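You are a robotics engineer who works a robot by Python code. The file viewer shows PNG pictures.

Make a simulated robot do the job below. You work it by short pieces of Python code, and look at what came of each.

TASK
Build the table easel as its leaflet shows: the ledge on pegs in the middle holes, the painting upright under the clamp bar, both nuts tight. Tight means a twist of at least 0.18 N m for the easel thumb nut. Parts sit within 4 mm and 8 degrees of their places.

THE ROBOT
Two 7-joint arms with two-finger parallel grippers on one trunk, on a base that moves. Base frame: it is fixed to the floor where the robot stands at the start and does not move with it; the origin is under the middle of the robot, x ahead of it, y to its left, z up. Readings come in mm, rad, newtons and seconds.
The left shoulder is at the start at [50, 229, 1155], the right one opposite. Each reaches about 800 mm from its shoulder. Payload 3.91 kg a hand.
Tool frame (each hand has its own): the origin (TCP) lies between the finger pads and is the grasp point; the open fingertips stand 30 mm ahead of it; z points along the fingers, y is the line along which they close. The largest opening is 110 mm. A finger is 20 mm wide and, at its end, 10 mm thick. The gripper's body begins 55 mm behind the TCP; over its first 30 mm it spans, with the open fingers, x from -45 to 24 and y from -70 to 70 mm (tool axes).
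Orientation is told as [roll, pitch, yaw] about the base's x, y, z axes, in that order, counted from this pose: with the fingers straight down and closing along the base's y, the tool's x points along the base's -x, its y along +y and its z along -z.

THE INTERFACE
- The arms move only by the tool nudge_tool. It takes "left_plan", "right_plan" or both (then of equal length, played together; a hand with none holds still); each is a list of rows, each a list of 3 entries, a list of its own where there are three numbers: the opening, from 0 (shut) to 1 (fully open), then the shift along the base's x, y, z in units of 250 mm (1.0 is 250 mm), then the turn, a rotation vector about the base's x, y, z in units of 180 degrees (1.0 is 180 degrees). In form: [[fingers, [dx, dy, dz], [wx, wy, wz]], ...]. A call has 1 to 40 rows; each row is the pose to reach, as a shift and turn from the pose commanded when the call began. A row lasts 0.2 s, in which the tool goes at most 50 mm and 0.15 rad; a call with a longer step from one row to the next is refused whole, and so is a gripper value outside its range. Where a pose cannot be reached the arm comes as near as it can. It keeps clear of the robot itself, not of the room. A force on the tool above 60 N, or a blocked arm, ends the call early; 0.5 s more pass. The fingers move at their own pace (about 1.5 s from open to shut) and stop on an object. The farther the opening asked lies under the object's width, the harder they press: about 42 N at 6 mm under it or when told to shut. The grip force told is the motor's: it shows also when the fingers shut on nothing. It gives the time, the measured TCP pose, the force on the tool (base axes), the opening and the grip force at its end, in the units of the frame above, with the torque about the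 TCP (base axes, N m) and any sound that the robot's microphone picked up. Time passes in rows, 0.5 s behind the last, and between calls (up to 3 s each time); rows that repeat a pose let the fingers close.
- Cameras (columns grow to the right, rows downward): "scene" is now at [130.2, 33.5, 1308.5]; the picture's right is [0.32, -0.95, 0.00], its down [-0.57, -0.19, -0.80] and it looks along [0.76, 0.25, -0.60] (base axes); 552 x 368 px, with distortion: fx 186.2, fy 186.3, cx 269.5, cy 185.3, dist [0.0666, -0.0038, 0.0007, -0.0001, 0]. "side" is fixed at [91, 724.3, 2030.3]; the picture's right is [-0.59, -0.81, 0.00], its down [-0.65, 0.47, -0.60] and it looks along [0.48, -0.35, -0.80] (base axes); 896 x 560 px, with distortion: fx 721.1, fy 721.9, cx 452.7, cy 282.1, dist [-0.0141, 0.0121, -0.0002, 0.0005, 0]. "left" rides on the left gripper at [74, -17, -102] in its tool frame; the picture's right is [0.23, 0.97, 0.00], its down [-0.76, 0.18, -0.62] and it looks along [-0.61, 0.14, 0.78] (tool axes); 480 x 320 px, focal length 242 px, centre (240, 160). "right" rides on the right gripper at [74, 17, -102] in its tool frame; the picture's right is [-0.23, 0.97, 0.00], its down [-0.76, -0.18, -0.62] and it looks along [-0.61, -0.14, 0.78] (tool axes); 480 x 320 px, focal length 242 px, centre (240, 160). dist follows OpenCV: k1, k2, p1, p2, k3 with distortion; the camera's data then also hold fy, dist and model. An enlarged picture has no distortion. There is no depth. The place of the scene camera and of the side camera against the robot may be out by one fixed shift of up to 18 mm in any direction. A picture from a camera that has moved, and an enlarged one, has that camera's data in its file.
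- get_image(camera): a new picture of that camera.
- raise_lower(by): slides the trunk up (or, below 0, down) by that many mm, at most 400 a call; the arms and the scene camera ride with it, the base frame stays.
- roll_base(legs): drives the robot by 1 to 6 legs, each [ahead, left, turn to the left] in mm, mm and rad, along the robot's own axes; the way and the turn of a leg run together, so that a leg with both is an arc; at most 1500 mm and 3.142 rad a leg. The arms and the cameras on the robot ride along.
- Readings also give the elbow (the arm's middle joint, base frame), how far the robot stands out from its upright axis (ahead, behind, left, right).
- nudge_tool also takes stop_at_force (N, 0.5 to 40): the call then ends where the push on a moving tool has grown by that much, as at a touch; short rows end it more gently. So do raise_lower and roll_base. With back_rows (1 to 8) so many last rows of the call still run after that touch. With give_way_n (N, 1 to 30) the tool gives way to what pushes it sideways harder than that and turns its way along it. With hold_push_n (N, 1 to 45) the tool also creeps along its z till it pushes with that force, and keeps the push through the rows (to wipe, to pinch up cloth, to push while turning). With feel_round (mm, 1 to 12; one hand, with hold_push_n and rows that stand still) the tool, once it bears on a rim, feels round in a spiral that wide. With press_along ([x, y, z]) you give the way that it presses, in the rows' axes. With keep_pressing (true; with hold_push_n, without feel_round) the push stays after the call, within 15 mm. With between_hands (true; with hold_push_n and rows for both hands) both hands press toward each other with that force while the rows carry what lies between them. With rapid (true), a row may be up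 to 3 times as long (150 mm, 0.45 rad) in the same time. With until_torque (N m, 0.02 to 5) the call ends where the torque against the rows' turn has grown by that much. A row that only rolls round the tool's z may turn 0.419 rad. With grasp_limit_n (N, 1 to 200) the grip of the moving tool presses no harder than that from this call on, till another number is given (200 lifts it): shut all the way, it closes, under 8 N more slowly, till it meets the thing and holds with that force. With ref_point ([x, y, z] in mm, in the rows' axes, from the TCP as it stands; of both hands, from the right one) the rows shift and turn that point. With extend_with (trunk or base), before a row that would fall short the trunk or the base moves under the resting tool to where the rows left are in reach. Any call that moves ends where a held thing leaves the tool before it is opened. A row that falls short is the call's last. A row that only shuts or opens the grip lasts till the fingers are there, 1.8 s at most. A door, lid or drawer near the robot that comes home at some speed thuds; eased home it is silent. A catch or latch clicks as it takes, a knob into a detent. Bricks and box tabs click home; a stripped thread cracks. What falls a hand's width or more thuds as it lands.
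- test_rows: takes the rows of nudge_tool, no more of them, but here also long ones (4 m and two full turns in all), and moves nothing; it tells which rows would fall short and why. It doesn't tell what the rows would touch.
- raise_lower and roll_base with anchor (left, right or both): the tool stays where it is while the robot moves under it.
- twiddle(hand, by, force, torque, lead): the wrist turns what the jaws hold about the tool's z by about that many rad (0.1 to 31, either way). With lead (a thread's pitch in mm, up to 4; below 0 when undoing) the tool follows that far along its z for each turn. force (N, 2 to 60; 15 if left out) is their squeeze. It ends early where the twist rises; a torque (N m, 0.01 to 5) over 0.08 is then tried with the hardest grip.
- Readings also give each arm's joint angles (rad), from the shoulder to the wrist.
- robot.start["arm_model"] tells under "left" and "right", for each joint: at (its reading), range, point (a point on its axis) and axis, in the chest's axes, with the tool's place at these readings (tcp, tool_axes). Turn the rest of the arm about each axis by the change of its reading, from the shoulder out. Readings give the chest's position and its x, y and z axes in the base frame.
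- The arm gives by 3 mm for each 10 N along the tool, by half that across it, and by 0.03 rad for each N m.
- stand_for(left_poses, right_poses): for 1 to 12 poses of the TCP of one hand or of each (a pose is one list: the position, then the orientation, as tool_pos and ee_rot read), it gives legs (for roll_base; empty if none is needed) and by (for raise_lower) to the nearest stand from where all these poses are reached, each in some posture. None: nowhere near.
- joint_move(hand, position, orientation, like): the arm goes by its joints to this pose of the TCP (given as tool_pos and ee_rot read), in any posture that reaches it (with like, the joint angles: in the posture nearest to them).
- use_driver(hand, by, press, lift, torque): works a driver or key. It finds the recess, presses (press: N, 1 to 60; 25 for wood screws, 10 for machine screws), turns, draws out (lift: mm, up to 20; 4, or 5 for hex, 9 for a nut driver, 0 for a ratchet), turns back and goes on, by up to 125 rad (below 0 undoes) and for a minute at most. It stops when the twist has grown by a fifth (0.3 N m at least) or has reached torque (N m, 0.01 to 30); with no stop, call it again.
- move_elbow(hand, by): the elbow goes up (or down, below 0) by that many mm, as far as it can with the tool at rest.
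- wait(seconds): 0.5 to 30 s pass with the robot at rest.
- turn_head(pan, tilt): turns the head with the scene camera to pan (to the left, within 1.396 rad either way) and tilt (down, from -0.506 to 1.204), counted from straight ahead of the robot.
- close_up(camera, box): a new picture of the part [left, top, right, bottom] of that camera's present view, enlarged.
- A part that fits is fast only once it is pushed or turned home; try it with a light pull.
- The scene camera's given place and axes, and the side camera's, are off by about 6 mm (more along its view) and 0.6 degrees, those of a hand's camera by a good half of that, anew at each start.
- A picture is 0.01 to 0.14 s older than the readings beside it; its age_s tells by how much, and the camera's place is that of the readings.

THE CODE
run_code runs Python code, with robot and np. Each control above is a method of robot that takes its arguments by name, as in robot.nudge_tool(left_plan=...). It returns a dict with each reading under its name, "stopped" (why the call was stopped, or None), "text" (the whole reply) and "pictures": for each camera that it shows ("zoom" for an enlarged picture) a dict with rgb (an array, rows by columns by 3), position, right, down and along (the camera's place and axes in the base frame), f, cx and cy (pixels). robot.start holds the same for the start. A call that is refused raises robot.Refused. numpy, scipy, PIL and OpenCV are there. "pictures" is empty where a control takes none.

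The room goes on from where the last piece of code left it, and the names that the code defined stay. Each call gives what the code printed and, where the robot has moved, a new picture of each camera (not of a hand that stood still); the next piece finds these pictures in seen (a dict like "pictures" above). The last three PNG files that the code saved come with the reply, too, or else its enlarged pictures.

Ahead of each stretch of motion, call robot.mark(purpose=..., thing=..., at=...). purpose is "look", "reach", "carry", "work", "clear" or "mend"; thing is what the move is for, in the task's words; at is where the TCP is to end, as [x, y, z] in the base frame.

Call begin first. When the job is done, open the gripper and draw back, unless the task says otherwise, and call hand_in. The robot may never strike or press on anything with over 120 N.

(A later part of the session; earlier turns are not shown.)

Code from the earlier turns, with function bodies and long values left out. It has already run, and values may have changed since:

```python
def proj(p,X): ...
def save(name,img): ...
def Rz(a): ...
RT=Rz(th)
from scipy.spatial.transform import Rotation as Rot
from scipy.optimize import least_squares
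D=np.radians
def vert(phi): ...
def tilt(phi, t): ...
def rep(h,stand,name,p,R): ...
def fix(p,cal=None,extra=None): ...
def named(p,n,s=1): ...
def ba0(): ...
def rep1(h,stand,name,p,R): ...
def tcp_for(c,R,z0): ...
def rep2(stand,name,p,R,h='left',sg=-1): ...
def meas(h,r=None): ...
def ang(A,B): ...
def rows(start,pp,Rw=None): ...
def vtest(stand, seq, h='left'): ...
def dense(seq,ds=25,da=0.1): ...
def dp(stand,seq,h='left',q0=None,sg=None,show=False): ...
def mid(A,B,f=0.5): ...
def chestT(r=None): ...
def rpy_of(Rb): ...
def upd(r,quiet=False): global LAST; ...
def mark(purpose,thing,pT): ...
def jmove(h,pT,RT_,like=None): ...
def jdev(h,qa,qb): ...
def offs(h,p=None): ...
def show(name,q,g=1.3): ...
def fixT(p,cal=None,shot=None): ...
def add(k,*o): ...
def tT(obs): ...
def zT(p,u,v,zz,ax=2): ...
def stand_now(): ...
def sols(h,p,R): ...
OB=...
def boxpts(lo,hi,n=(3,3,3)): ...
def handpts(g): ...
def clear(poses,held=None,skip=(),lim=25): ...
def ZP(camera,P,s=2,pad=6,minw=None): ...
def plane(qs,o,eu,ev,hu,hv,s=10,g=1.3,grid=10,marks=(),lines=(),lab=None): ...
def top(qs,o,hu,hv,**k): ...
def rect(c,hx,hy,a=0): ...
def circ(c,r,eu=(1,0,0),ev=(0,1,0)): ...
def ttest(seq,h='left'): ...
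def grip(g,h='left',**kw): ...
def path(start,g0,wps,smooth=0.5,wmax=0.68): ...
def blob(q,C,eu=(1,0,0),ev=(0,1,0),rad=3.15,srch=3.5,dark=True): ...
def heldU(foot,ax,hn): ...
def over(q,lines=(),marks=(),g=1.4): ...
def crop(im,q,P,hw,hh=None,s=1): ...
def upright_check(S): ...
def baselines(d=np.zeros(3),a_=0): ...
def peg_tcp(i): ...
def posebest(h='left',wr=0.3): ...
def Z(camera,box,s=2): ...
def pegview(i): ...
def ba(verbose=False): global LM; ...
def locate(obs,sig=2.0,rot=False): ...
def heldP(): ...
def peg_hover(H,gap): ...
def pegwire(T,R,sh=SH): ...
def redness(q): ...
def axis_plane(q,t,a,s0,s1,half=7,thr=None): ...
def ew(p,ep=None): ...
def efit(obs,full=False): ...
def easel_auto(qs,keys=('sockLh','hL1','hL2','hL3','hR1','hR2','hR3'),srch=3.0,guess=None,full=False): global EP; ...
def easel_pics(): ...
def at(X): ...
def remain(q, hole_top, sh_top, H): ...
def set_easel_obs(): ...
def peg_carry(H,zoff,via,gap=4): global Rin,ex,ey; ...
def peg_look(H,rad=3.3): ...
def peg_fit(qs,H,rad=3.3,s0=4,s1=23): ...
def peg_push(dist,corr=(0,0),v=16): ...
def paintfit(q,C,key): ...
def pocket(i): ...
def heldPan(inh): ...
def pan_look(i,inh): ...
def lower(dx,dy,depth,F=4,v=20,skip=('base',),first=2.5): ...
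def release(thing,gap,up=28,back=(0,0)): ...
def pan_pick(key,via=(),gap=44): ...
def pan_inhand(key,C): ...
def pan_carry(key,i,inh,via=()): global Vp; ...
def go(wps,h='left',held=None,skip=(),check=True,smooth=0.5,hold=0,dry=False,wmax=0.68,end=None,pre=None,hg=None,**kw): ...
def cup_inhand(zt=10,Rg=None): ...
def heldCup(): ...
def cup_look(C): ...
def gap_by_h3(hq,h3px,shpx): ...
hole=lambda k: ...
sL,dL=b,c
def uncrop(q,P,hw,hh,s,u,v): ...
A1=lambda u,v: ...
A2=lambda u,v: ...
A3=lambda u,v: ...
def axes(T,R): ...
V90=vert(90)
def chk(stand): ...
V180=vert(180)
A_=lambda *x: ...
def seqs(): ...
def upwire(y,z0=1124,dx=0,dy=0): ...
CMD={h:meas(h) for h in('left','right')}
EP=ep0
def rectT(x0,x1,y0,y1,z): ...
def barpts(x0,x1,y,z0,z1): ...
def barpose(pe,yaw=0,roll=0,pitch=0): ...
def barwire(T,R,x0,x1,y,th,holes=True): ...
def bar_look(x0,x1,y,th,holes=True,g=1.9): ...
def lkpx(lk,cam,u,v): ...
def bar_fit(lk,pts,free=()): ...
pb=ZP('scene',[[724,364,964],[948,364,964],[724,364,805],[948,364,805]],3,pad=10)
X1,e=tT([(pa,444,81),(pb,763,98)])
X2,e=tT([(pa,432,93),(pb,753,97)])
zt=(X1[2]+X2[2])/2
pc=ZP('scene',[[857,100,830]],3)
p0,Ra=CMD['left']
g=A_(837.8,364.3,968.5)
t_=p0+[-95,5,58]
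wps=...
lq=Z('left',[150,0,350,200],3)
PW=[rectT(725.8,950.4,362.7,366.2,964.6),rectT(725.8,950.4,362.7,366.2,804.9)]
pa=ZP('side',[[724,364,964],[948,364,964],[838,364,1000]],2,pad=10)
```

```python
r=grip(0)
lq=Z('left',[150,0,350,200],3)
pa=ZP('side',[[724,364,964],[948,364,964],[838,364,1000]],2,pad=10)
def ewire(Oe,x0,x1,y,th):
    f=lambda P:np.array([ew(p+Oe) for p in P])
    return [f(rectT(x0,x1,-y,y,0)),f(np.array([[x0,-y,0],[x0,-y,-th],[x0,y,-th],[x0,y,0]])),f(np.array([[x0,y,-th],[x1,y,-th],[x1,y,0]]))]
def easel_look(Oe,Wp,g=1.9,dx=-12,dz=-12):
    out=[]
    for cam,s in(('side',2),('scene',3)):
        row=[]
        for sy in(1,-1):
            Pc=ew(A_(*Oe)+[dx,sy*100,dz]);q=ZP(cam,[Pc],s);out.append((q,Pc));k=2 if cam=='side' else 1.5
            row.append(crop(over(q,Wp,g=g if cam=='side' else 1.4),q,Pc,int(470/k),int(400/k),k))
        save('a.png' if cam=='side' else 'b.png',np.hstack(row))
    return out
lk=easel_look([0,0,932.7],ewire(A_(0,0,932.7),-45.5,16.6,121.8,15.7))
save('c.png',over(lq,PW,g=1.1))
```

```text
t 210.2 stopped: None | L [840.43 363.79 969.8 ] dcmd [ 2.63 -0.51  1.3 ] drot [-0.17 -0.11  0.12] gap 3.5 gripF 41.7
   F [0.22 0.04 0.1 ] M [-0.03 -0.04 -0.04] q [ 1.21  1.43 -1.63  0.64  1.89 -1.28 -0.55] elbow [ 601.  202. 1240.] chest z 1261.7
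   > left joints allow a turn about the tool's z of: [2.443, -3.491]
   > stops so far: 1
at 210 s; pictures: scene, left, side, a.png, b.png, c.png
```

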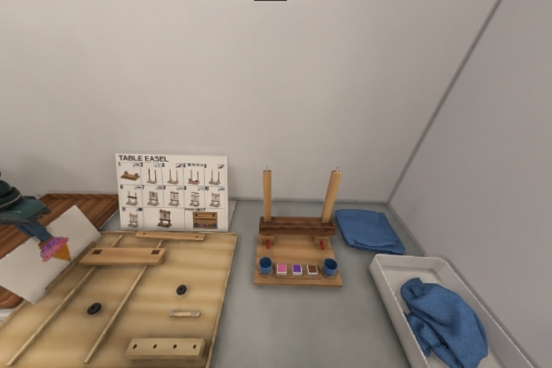

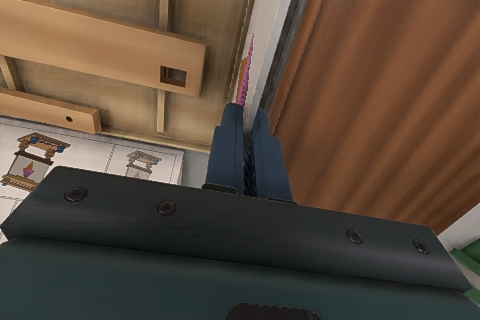

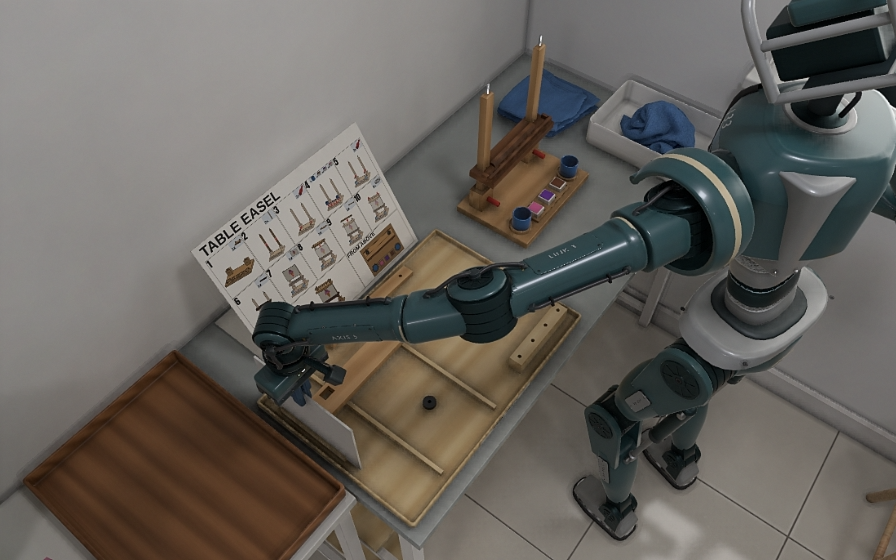

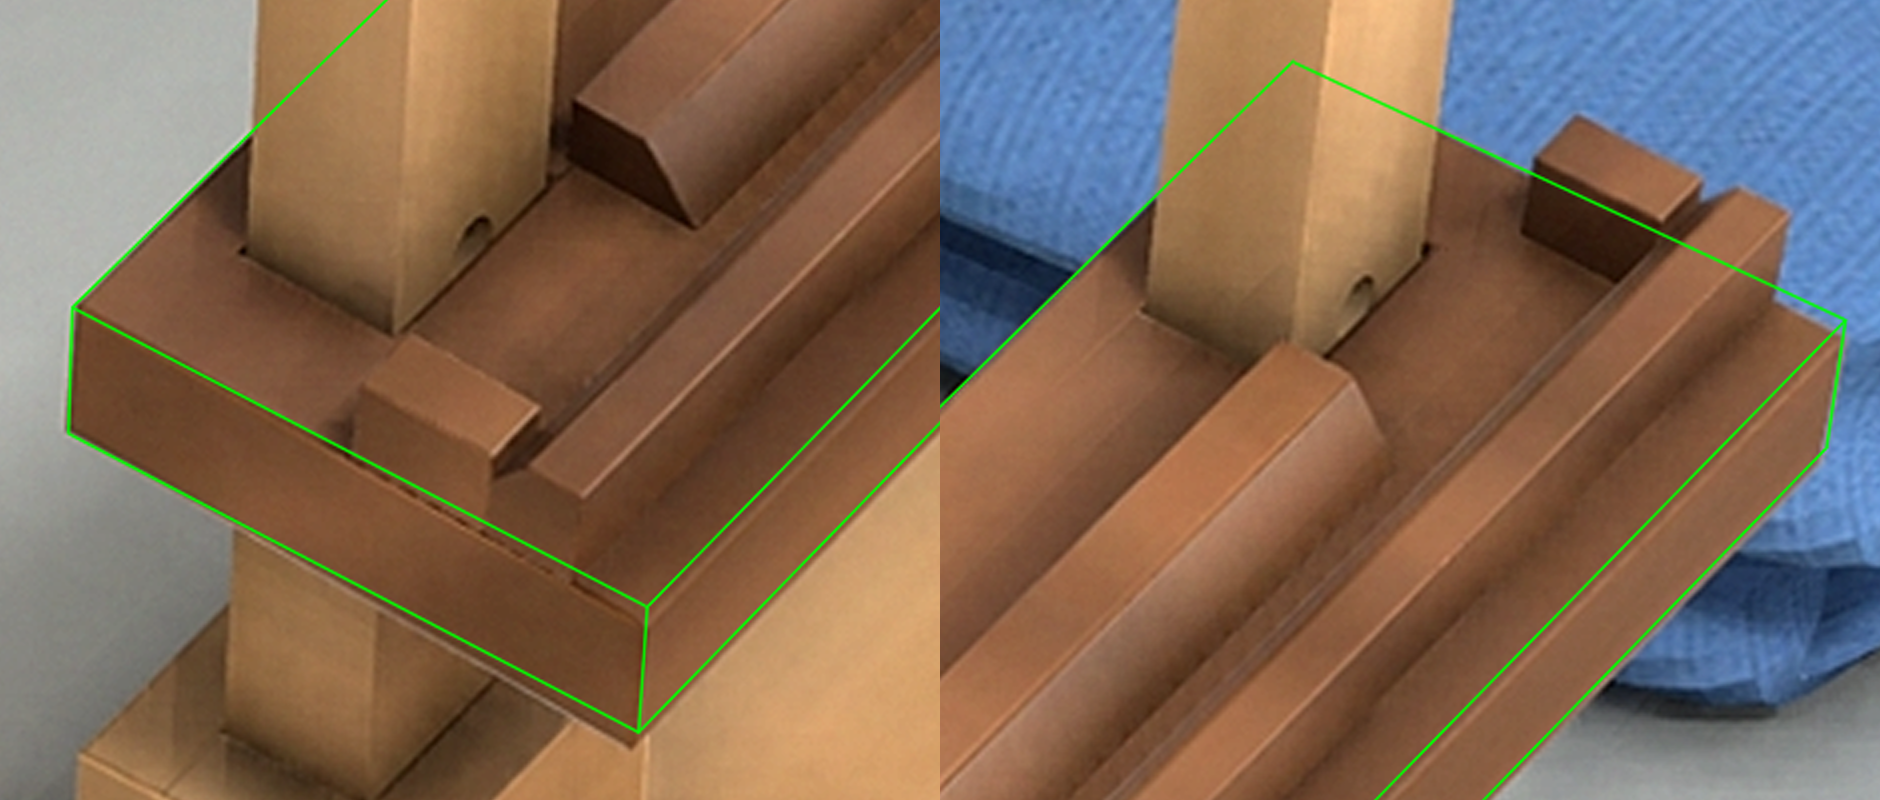

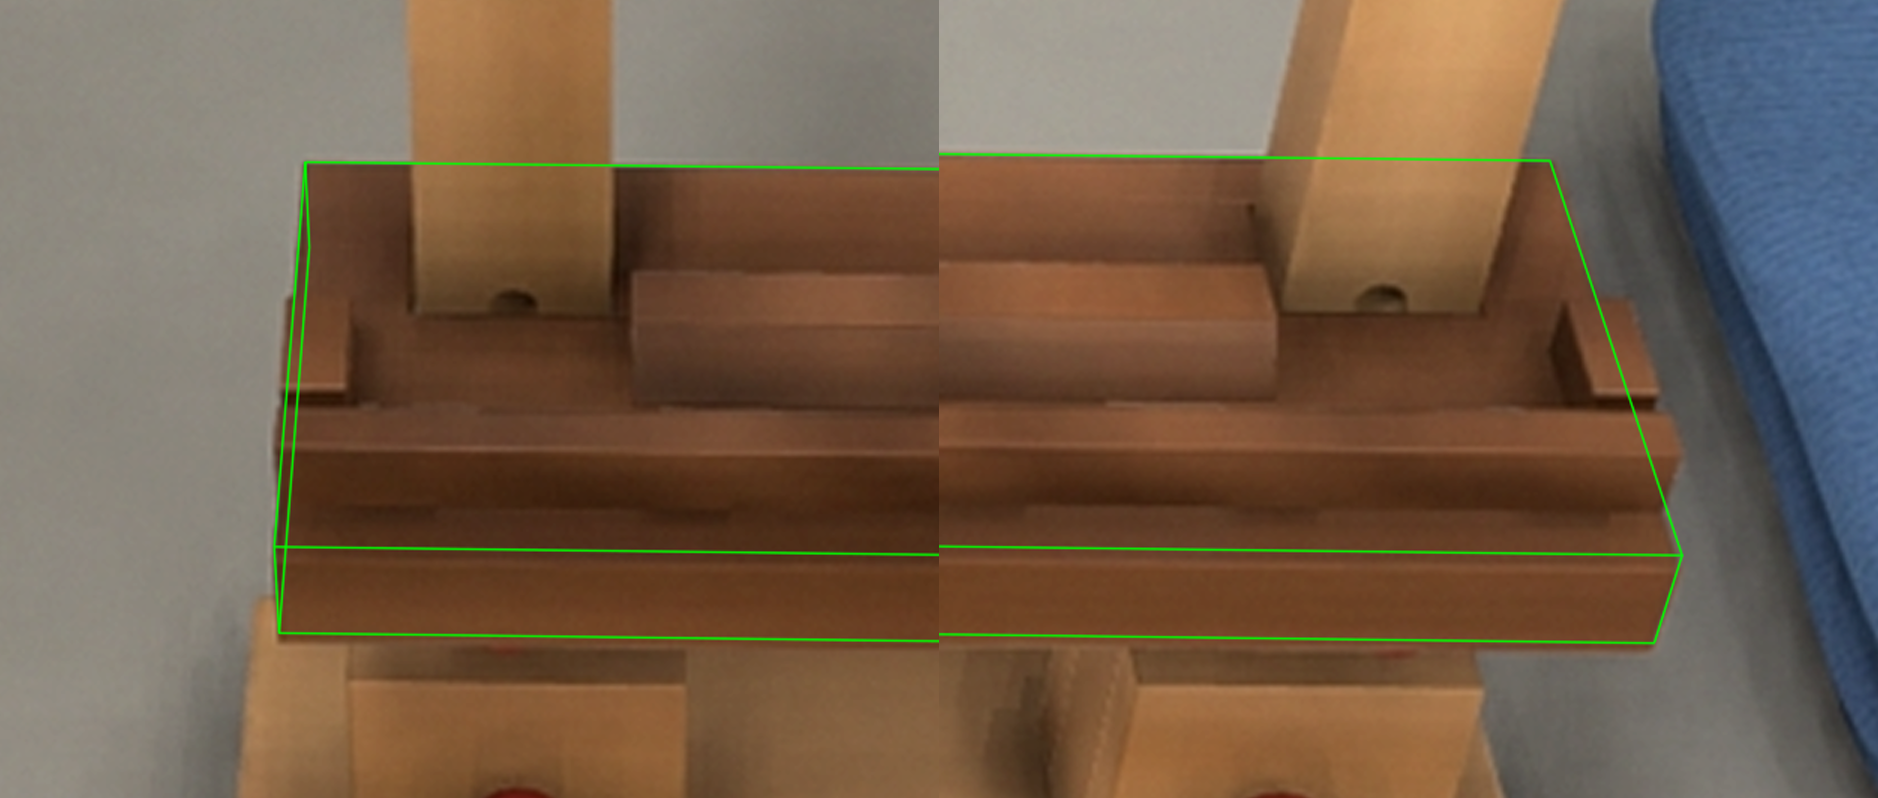

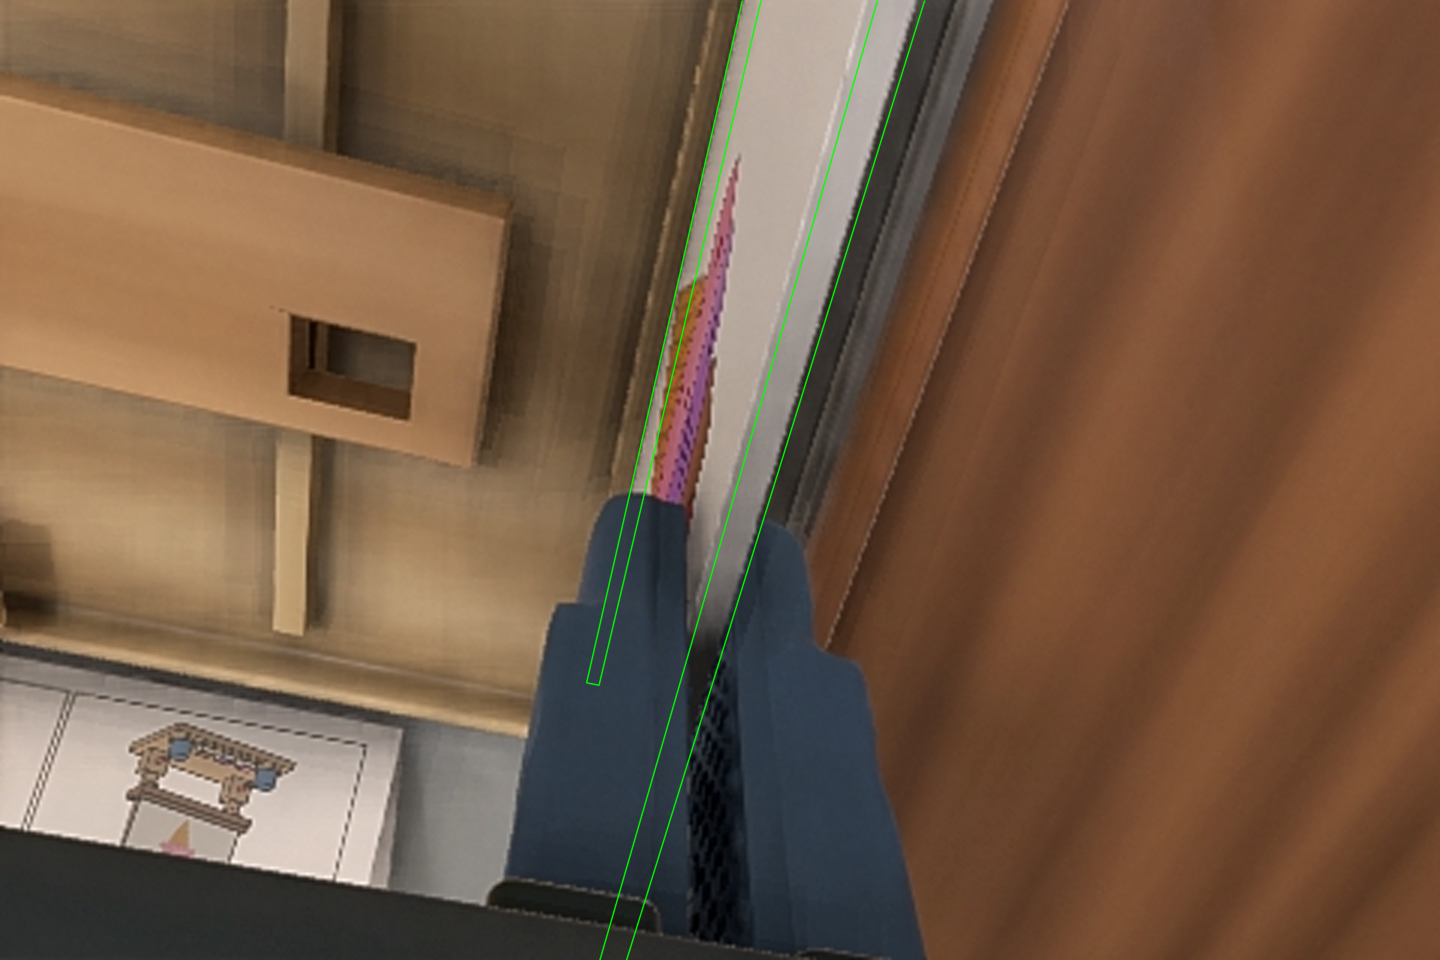

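```python
def e_fit(lk,pts,Oe0):
    ob=[(fixT(q),u,v,np.array(m,float)) for (q,u,v),m in [(lkpx(lk,c,u,v),m) for c,u,v,m in pts]]
    def res(x):
        Rr=Rot.from_rotvec(x[3:6]*.01).as_matrix();o=[]
        for f,u,v,m in ob:
            P=ew(A_(*Oe0)+x[:3]+Rr@m);o.append((proj(f,P)[0]-[u,v])*np.linalg.norm(P-f['position'])/f['f'])
        return np.r_[np.concatenate(o),x[3:6]*0.05]
    s=least_squares(res,np.zeros(6),loss='soft_l1',f_scale=0.3);x=s.x
    print('res',np.round(s.fun[:-3],1));print('origin in easel',A_(*Oe0)+x[:3],'rot deg',np.degrees(x[3:]*.01));return A_(*Oe0)+x[:3],Rot.from_rotvec(x[3:]*.01).as_matrix()
pts=[('side',75,305,(16.6,121.8,0)),('side',67,435,(16.6,121.8,-15.7)),('side',643,623,(-45.5,121.8,0)),('side',633,749,(-45.5,121.8,-15.7)),('side',236,256,(8.4,107.5,0)),('side',1841,332,(-45.5,-121.8,0)),('side',1820,458,(-45.5,-121.8,-15.7)),
('scene',303,164,(16.6,121.8,0)),('scene',274,558,(-45.5,121.8,0)),('scene',279,641,(-45.5,121.8,-15.7)),('scene',1549,160,(16.6,-121.8,0)),('scene',1680,565,(-45.5,-121.8,0)),('scene',1652,651,(-45.5,-121.8,-15.7))]
LO,LR=e_fit(lk,pts,[0,0,932.7])
E_=lambda X:Rz(-D(EP[2]))@(X-[EP[0],EP[1],0])
for nm,(s_,c_) in {'stopL inner front':((541,409),(346,390)),'stopR inner front':((1661,221),(1594,394)),'back rail foot L':((695,228),(636,401)),'back rail foot R':((1385,441),(1274,399))}.items():
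    X,e=tT([lkpx(lk,'side',*s_),lkpx(lk,'scene',*c_)]);print(nm,E_(X),e)
groove=LO+LR@[-24.6,0,0];print('groove',groove)
cl={k:zT(dL,*uv,832.4) for k,uv in {'BR':(533,602),'BL':(467,670),'FL':(513,702),'FR':(579,635)}.items()};print(cl)
T,R=locate([(lq,290,393,cl['BR']),(lq,409,419,cl['BL']),(lq,416,344,cl['FL']),(lq,291,312,cl['FR'])],sig=1.5);print(T,CMD['left'][0],meas('left')[0])
```

```text
res [-0.3  0.4 -0.2 -0.2  0.3  0.   0.  -0.3  0.4  0.3  0.2  0.1  0.1  0.1  0.2 -0.1  0.  -0.   0.1 -0.   0.1 -0.  -0.2 -0.1 -0.3 -0.3]
origin in easel [ -0.06   0.03 932.17] rot deg [-0.1  -1.64 -0.  ]
stopL inner front [-28.35 113.98 940.55] [0.1 0.1]
stopR inner front [ -28.63 -114.37  941.03] [0.1 0.1]
back rail foot L [-21.56  79.3  931.43] [0.1 0.1]
back rail foot R [-20.87 -80.38 932.38] [1.3 1.3]
groove [-24.65   0.03 931.47]
{'BR': array([874.69, 286.9 , 832.4 ]), 'BL': array([874.42, 312.13, 832.4 ]), 'FL': array([858.4 , 311.51, 832.4 ]), 'FR': array([858.32, 286.59, 832.4 ])}
locate [ 1.06 -0.29  0.05] res mm [-0.08 -0.15  0.45 -0.18 -0.2  -0.13 -0.15  0.45]
[839.64 363.86 968.94] [837.8 364.3 968.5] [840.43 363.79 969.8 ]
at 210 s; pictures: none, as the robot has not moved
```

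```python
BO=A_(1.5,0,164.0);BR_=V90.T.copy()
OB.pop('painting',None);OB['rack']=([755,354,804],[920,376,836])
heldB=BO+boxpts([-1.8,-112.3,0],[1.8,112.3,159.7],(2,11,7))@BR_.T
hov,Rh=barpose([-24.65,0,931.5+14],pitch=3.5);print(hov)
p0=CMD['left'][0].copy()
wps=[(p0+[0,0,48],V180,None,75),(A_(815,275,1065),vert(170),None,190),(A_(778,0,1115),vert(128),None,220),(A_(795,-285,1135),vert(93),None,220),(hov+[-75,12,20],Rh,None,160),(hov+[-12,0,13],Rh,None,100),(hov,Rh,None,35)]
mark('carry','painting',barpose([-24.65,0,931.5],pitch=5)[0])
r=go(wps,held=heldB,hg=4,skip=('table','tray','rack'),hold=2)
F0=RT.T@np.array(r['left_mean force']);print('F0',F0)
def paintwire():
    T,R=posebest();f=lambda P:(BO+np.array(P,float)@BR_.T)@R.T+T
    return [f([[-1.8,-112.3,0],[-1.8,112.3,0],[-1.8,112.3,159.7],[-1.8,-112.3,159.7],[-1.8,-112.3,0]]),f([[-1.8,112.3,0],[1.8,112.3,0],[1.8,112.3,159.7]])]
lk=easel_look([-24.65,0,945],paintwire(),dx=0,dz=0)
```

```text
[ 918.12 -366.06 1109.19]
near: {'ledgeE': (2.4, 29, 'held'), 'upR': (5.2, 29, 'held'), 'upL': (5.0, 29, 'held')}
32 rows
t 216.7 stopped: None | L [ 918.3  -365.88 1110.3 ] dcmd [0.18 0.19 1.11] drot [ 0.12 -0.35  0.15] gap 3.4 gripF 41.9
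   F [-0.93 -0.66 -0.8 ] M [ 0.01  0.03 -0.01] q [ 1.58  0.23 -1.47  1.02  1.57 -1.69 -0.47] elbow [ 769. -114. 1274.] chest z 1266.9
   > left joints allow a turn about the tool's z of: [2.443, -3.491]
   > stops so far: 1
F0 [ 0.01  0.47 -1.12]
at 217 s; pictures: scene, left, side, a.png, b.png
```

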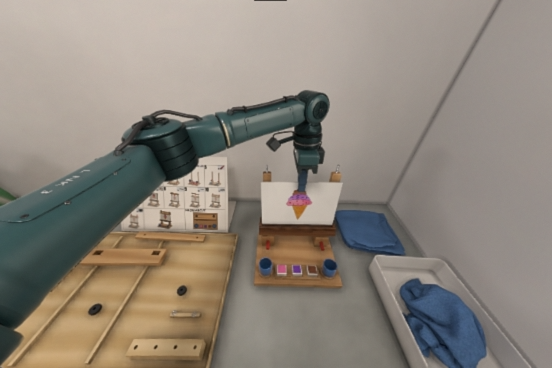

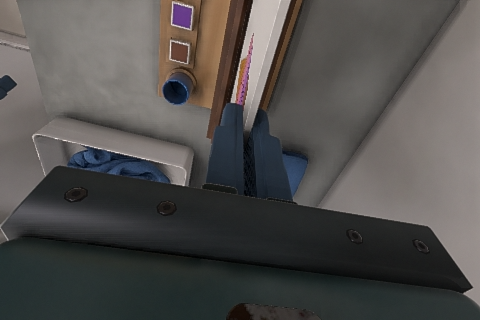

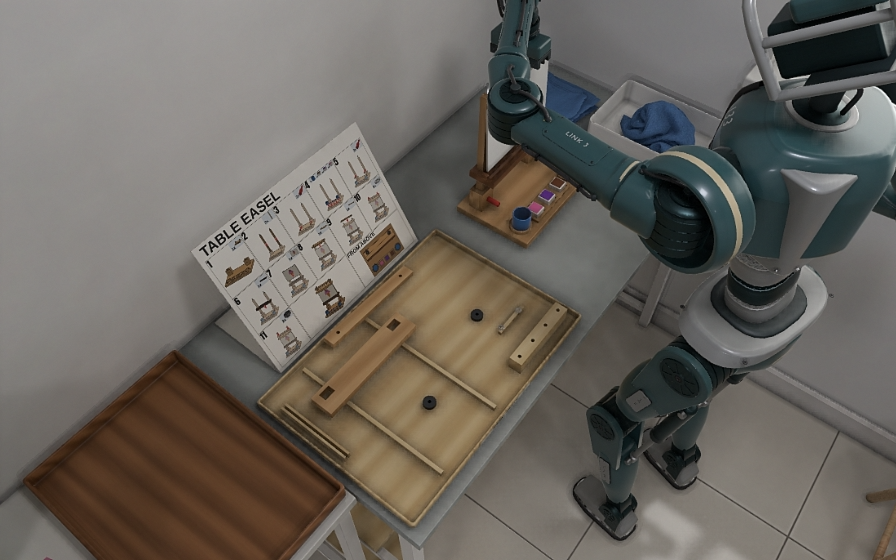

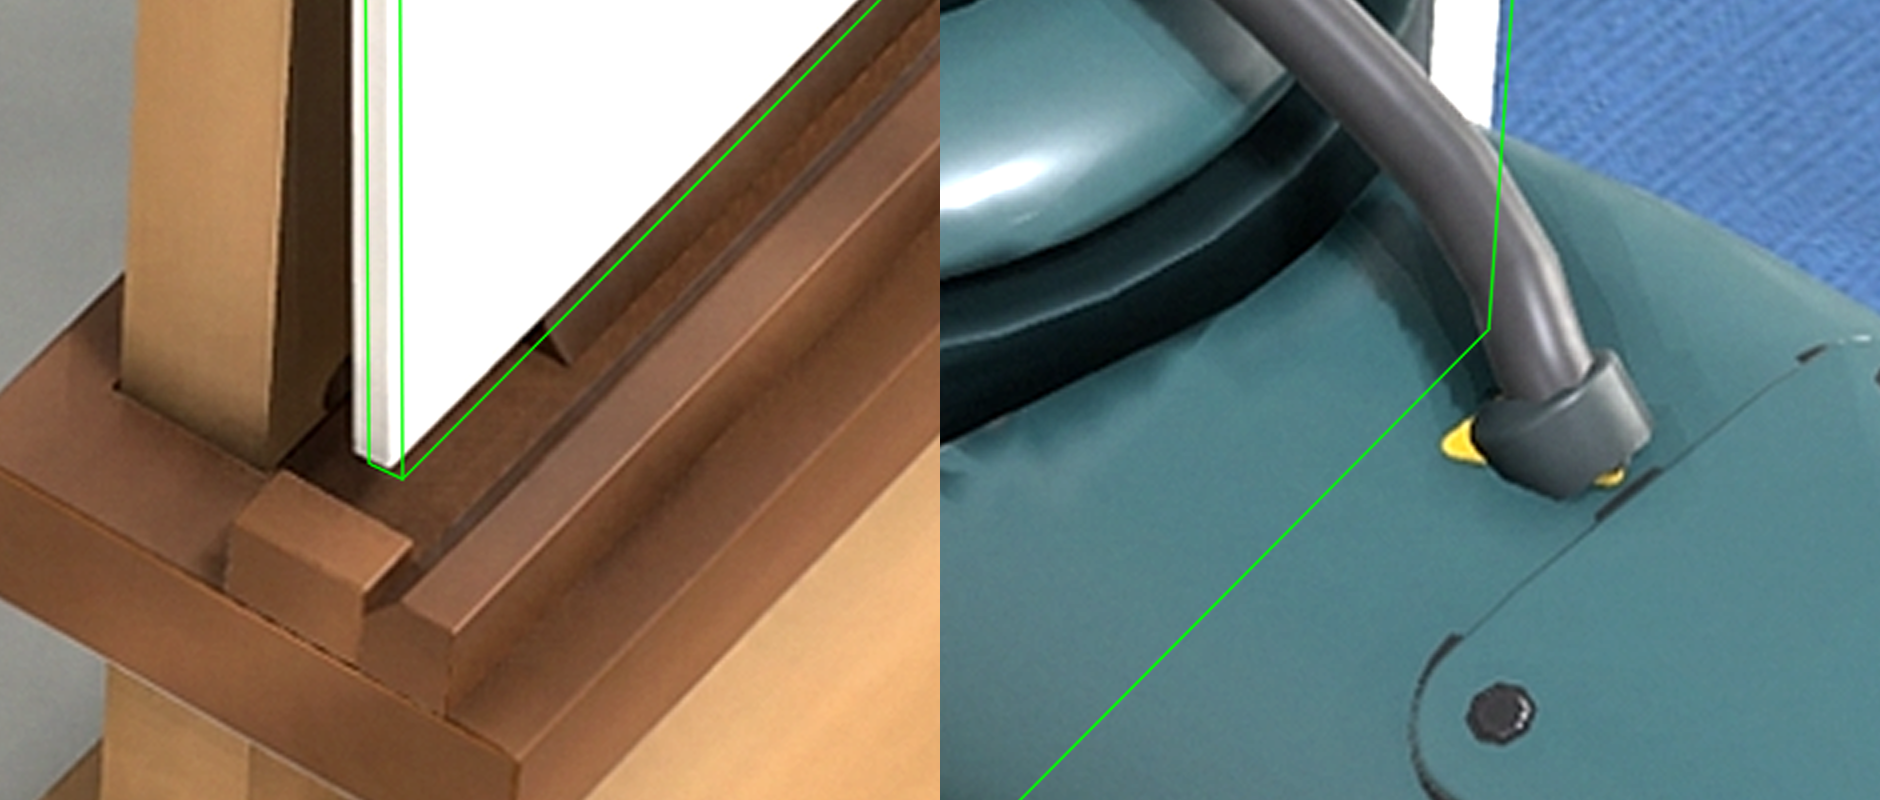

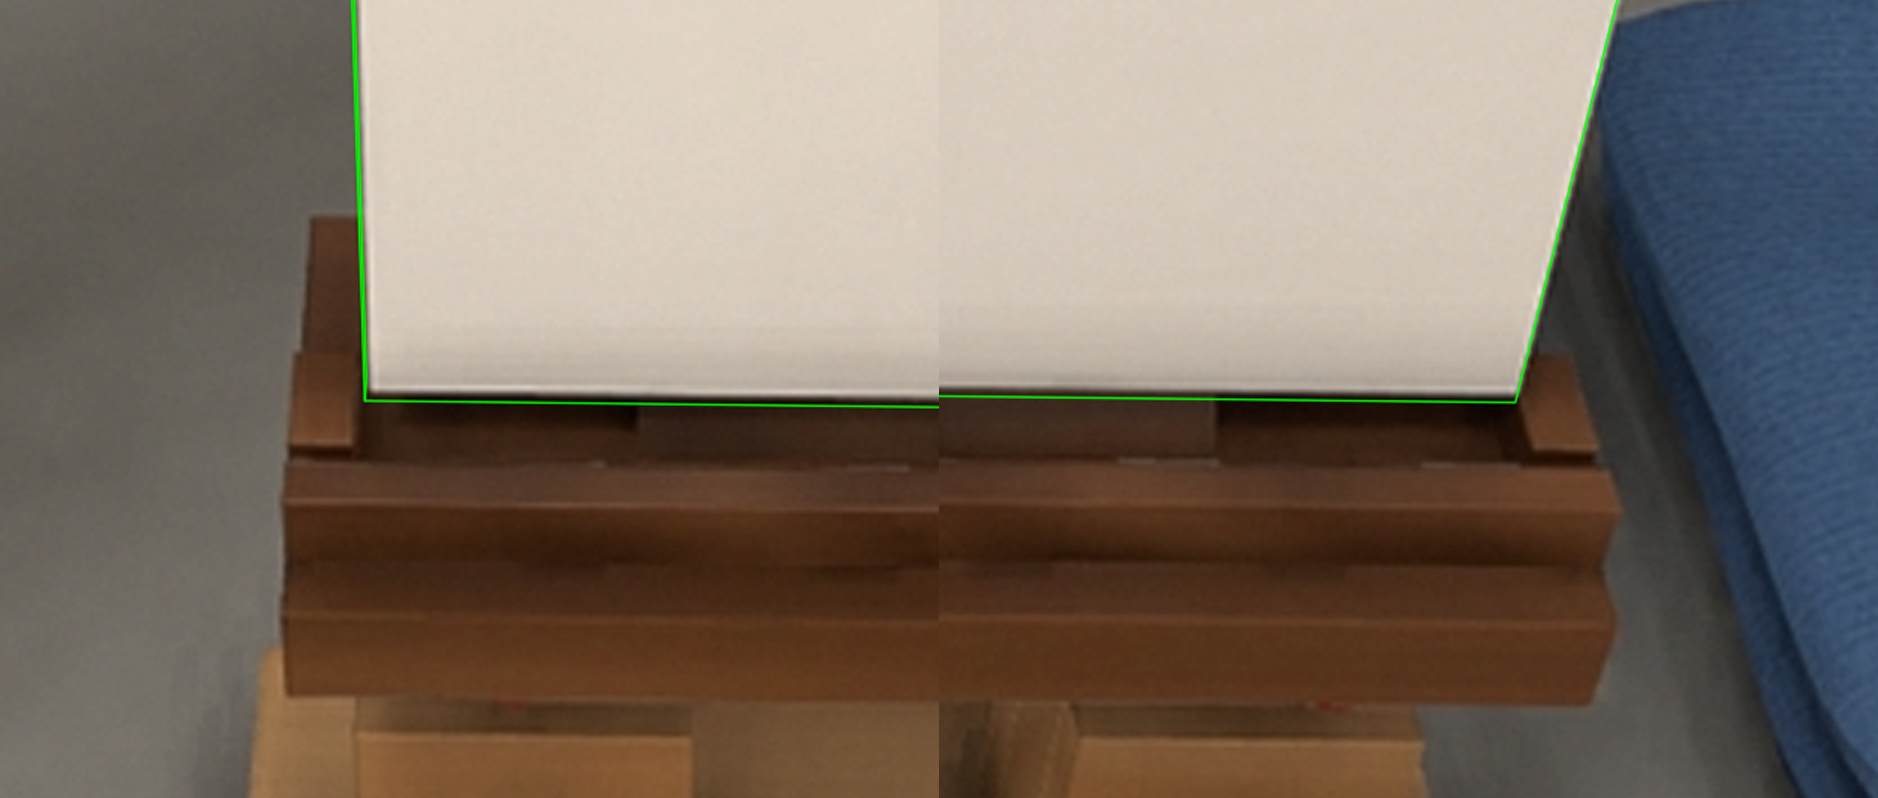

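```python
X,e=tT([lkpx(lk,'side',388,468),lkpx(lk,'scene',370,390)]);XL=E_(X);print('left lower front corner',XL,e)
q_,u_,v_=lkpx(lk,'scene',1517,396);print('right lower front corner',E_(zT(q_,u_,v_,X[2])))
T,R=posebest();print('pred',E_(T+R@(BO+BR_@[-1.8,112.3,0])))
lq=Z('left',[170,0,330,140],3);save('a.png',over(lq,paintwire()+ewire(LO,-45.5,16.6,121.8,15.7),g=1.3))
```

```text
left lower front corner [-24.08 111.97 945.77] [0. 0.]
right lower front corner [ -24.68 -112.54  945.77]
pred [-25.97 112.53 946.04]
at 217 s; pictures: a.png
```

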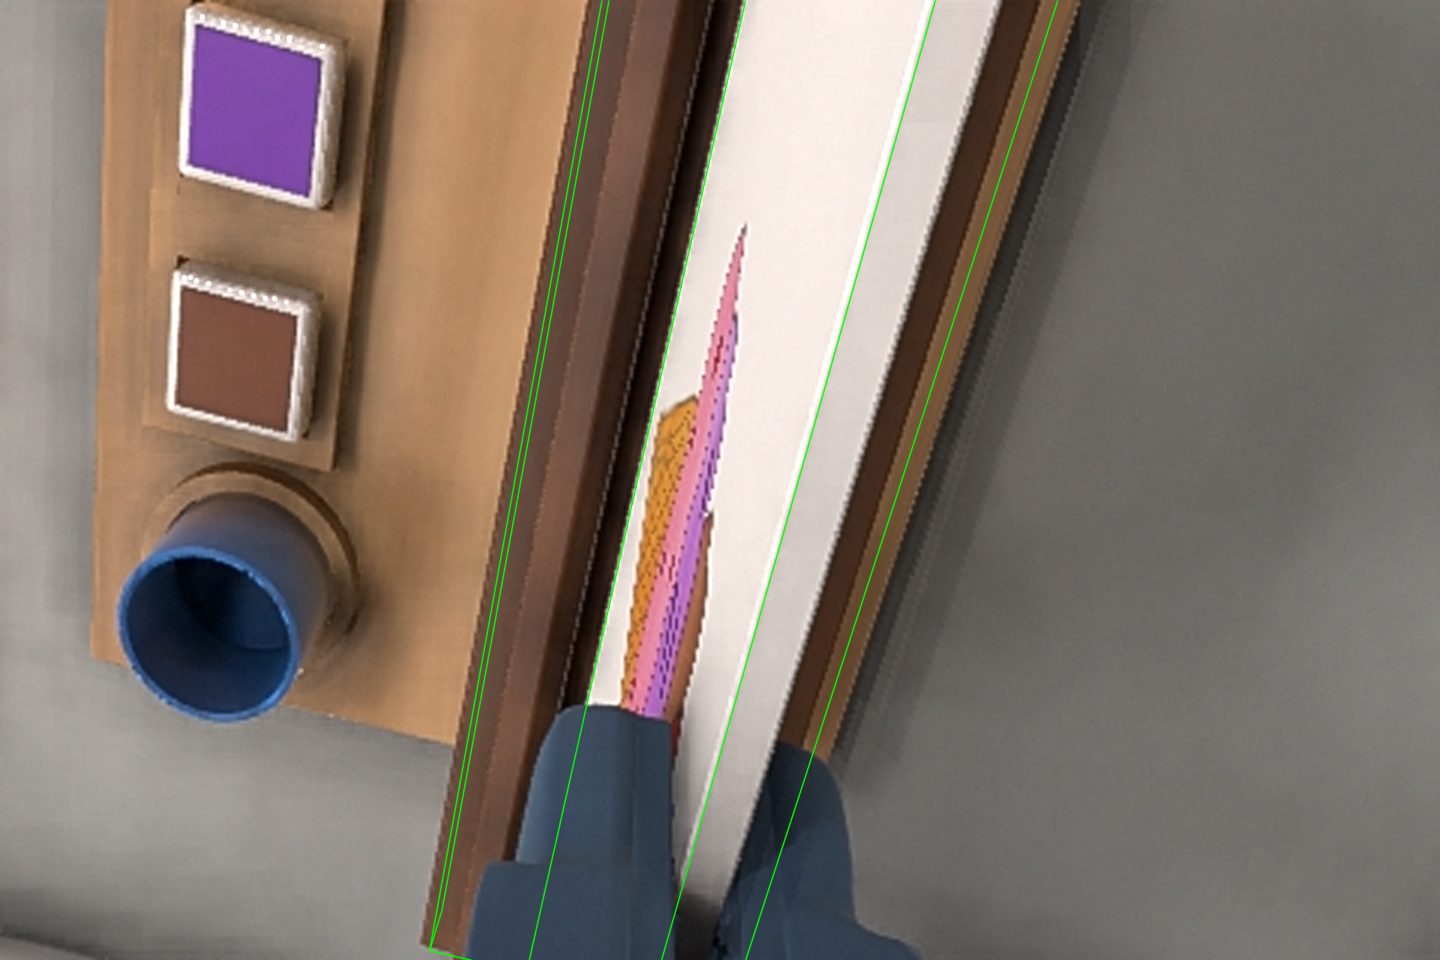

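```python
pA,RA=barpose([-24.65-1.9,0.2,945.5-4],pitch=4.4);pB,RB=barpose([-24.65-1.9,0.2,945.5-15.0],pitch=5.0)
r=go([(pA,RA,None,14),(pB,RB,None,16)],smooth=0.2,check=False,skip=tuple(OB),stop_at_force=3)
lk=easel_look([-24.65,0,940],paintwire(),dx=0,dz=0)
lq=Z('left',[170,0,330,140],3);save('c.png',over(lq,paintwire(),g=1.3))
```

```text
7 rows
t 218.5 stopped: None | L [ 921.75 -366.9  1095.3 ] dcmd [ 1.25 -1.09  1.42] drot [-0.11 -0.3  -0.14] gap 3.4 gripF 42.0
   F [-0.85 -0.06  1.  ] M [ 0.02  0.03 -0.03] q [ 1.55  0.22 -1.47  0.98  1.58 -1.68 -0.5 ] elbow [ 770. -121. 1264.] chest z 1267.0
   > left joints allow a turn about the tool's z of: [2.443, -3.491]
   > stops so far: 1
at 219 s; pictures: scene, left, side, a.png, b.png, c.png
```

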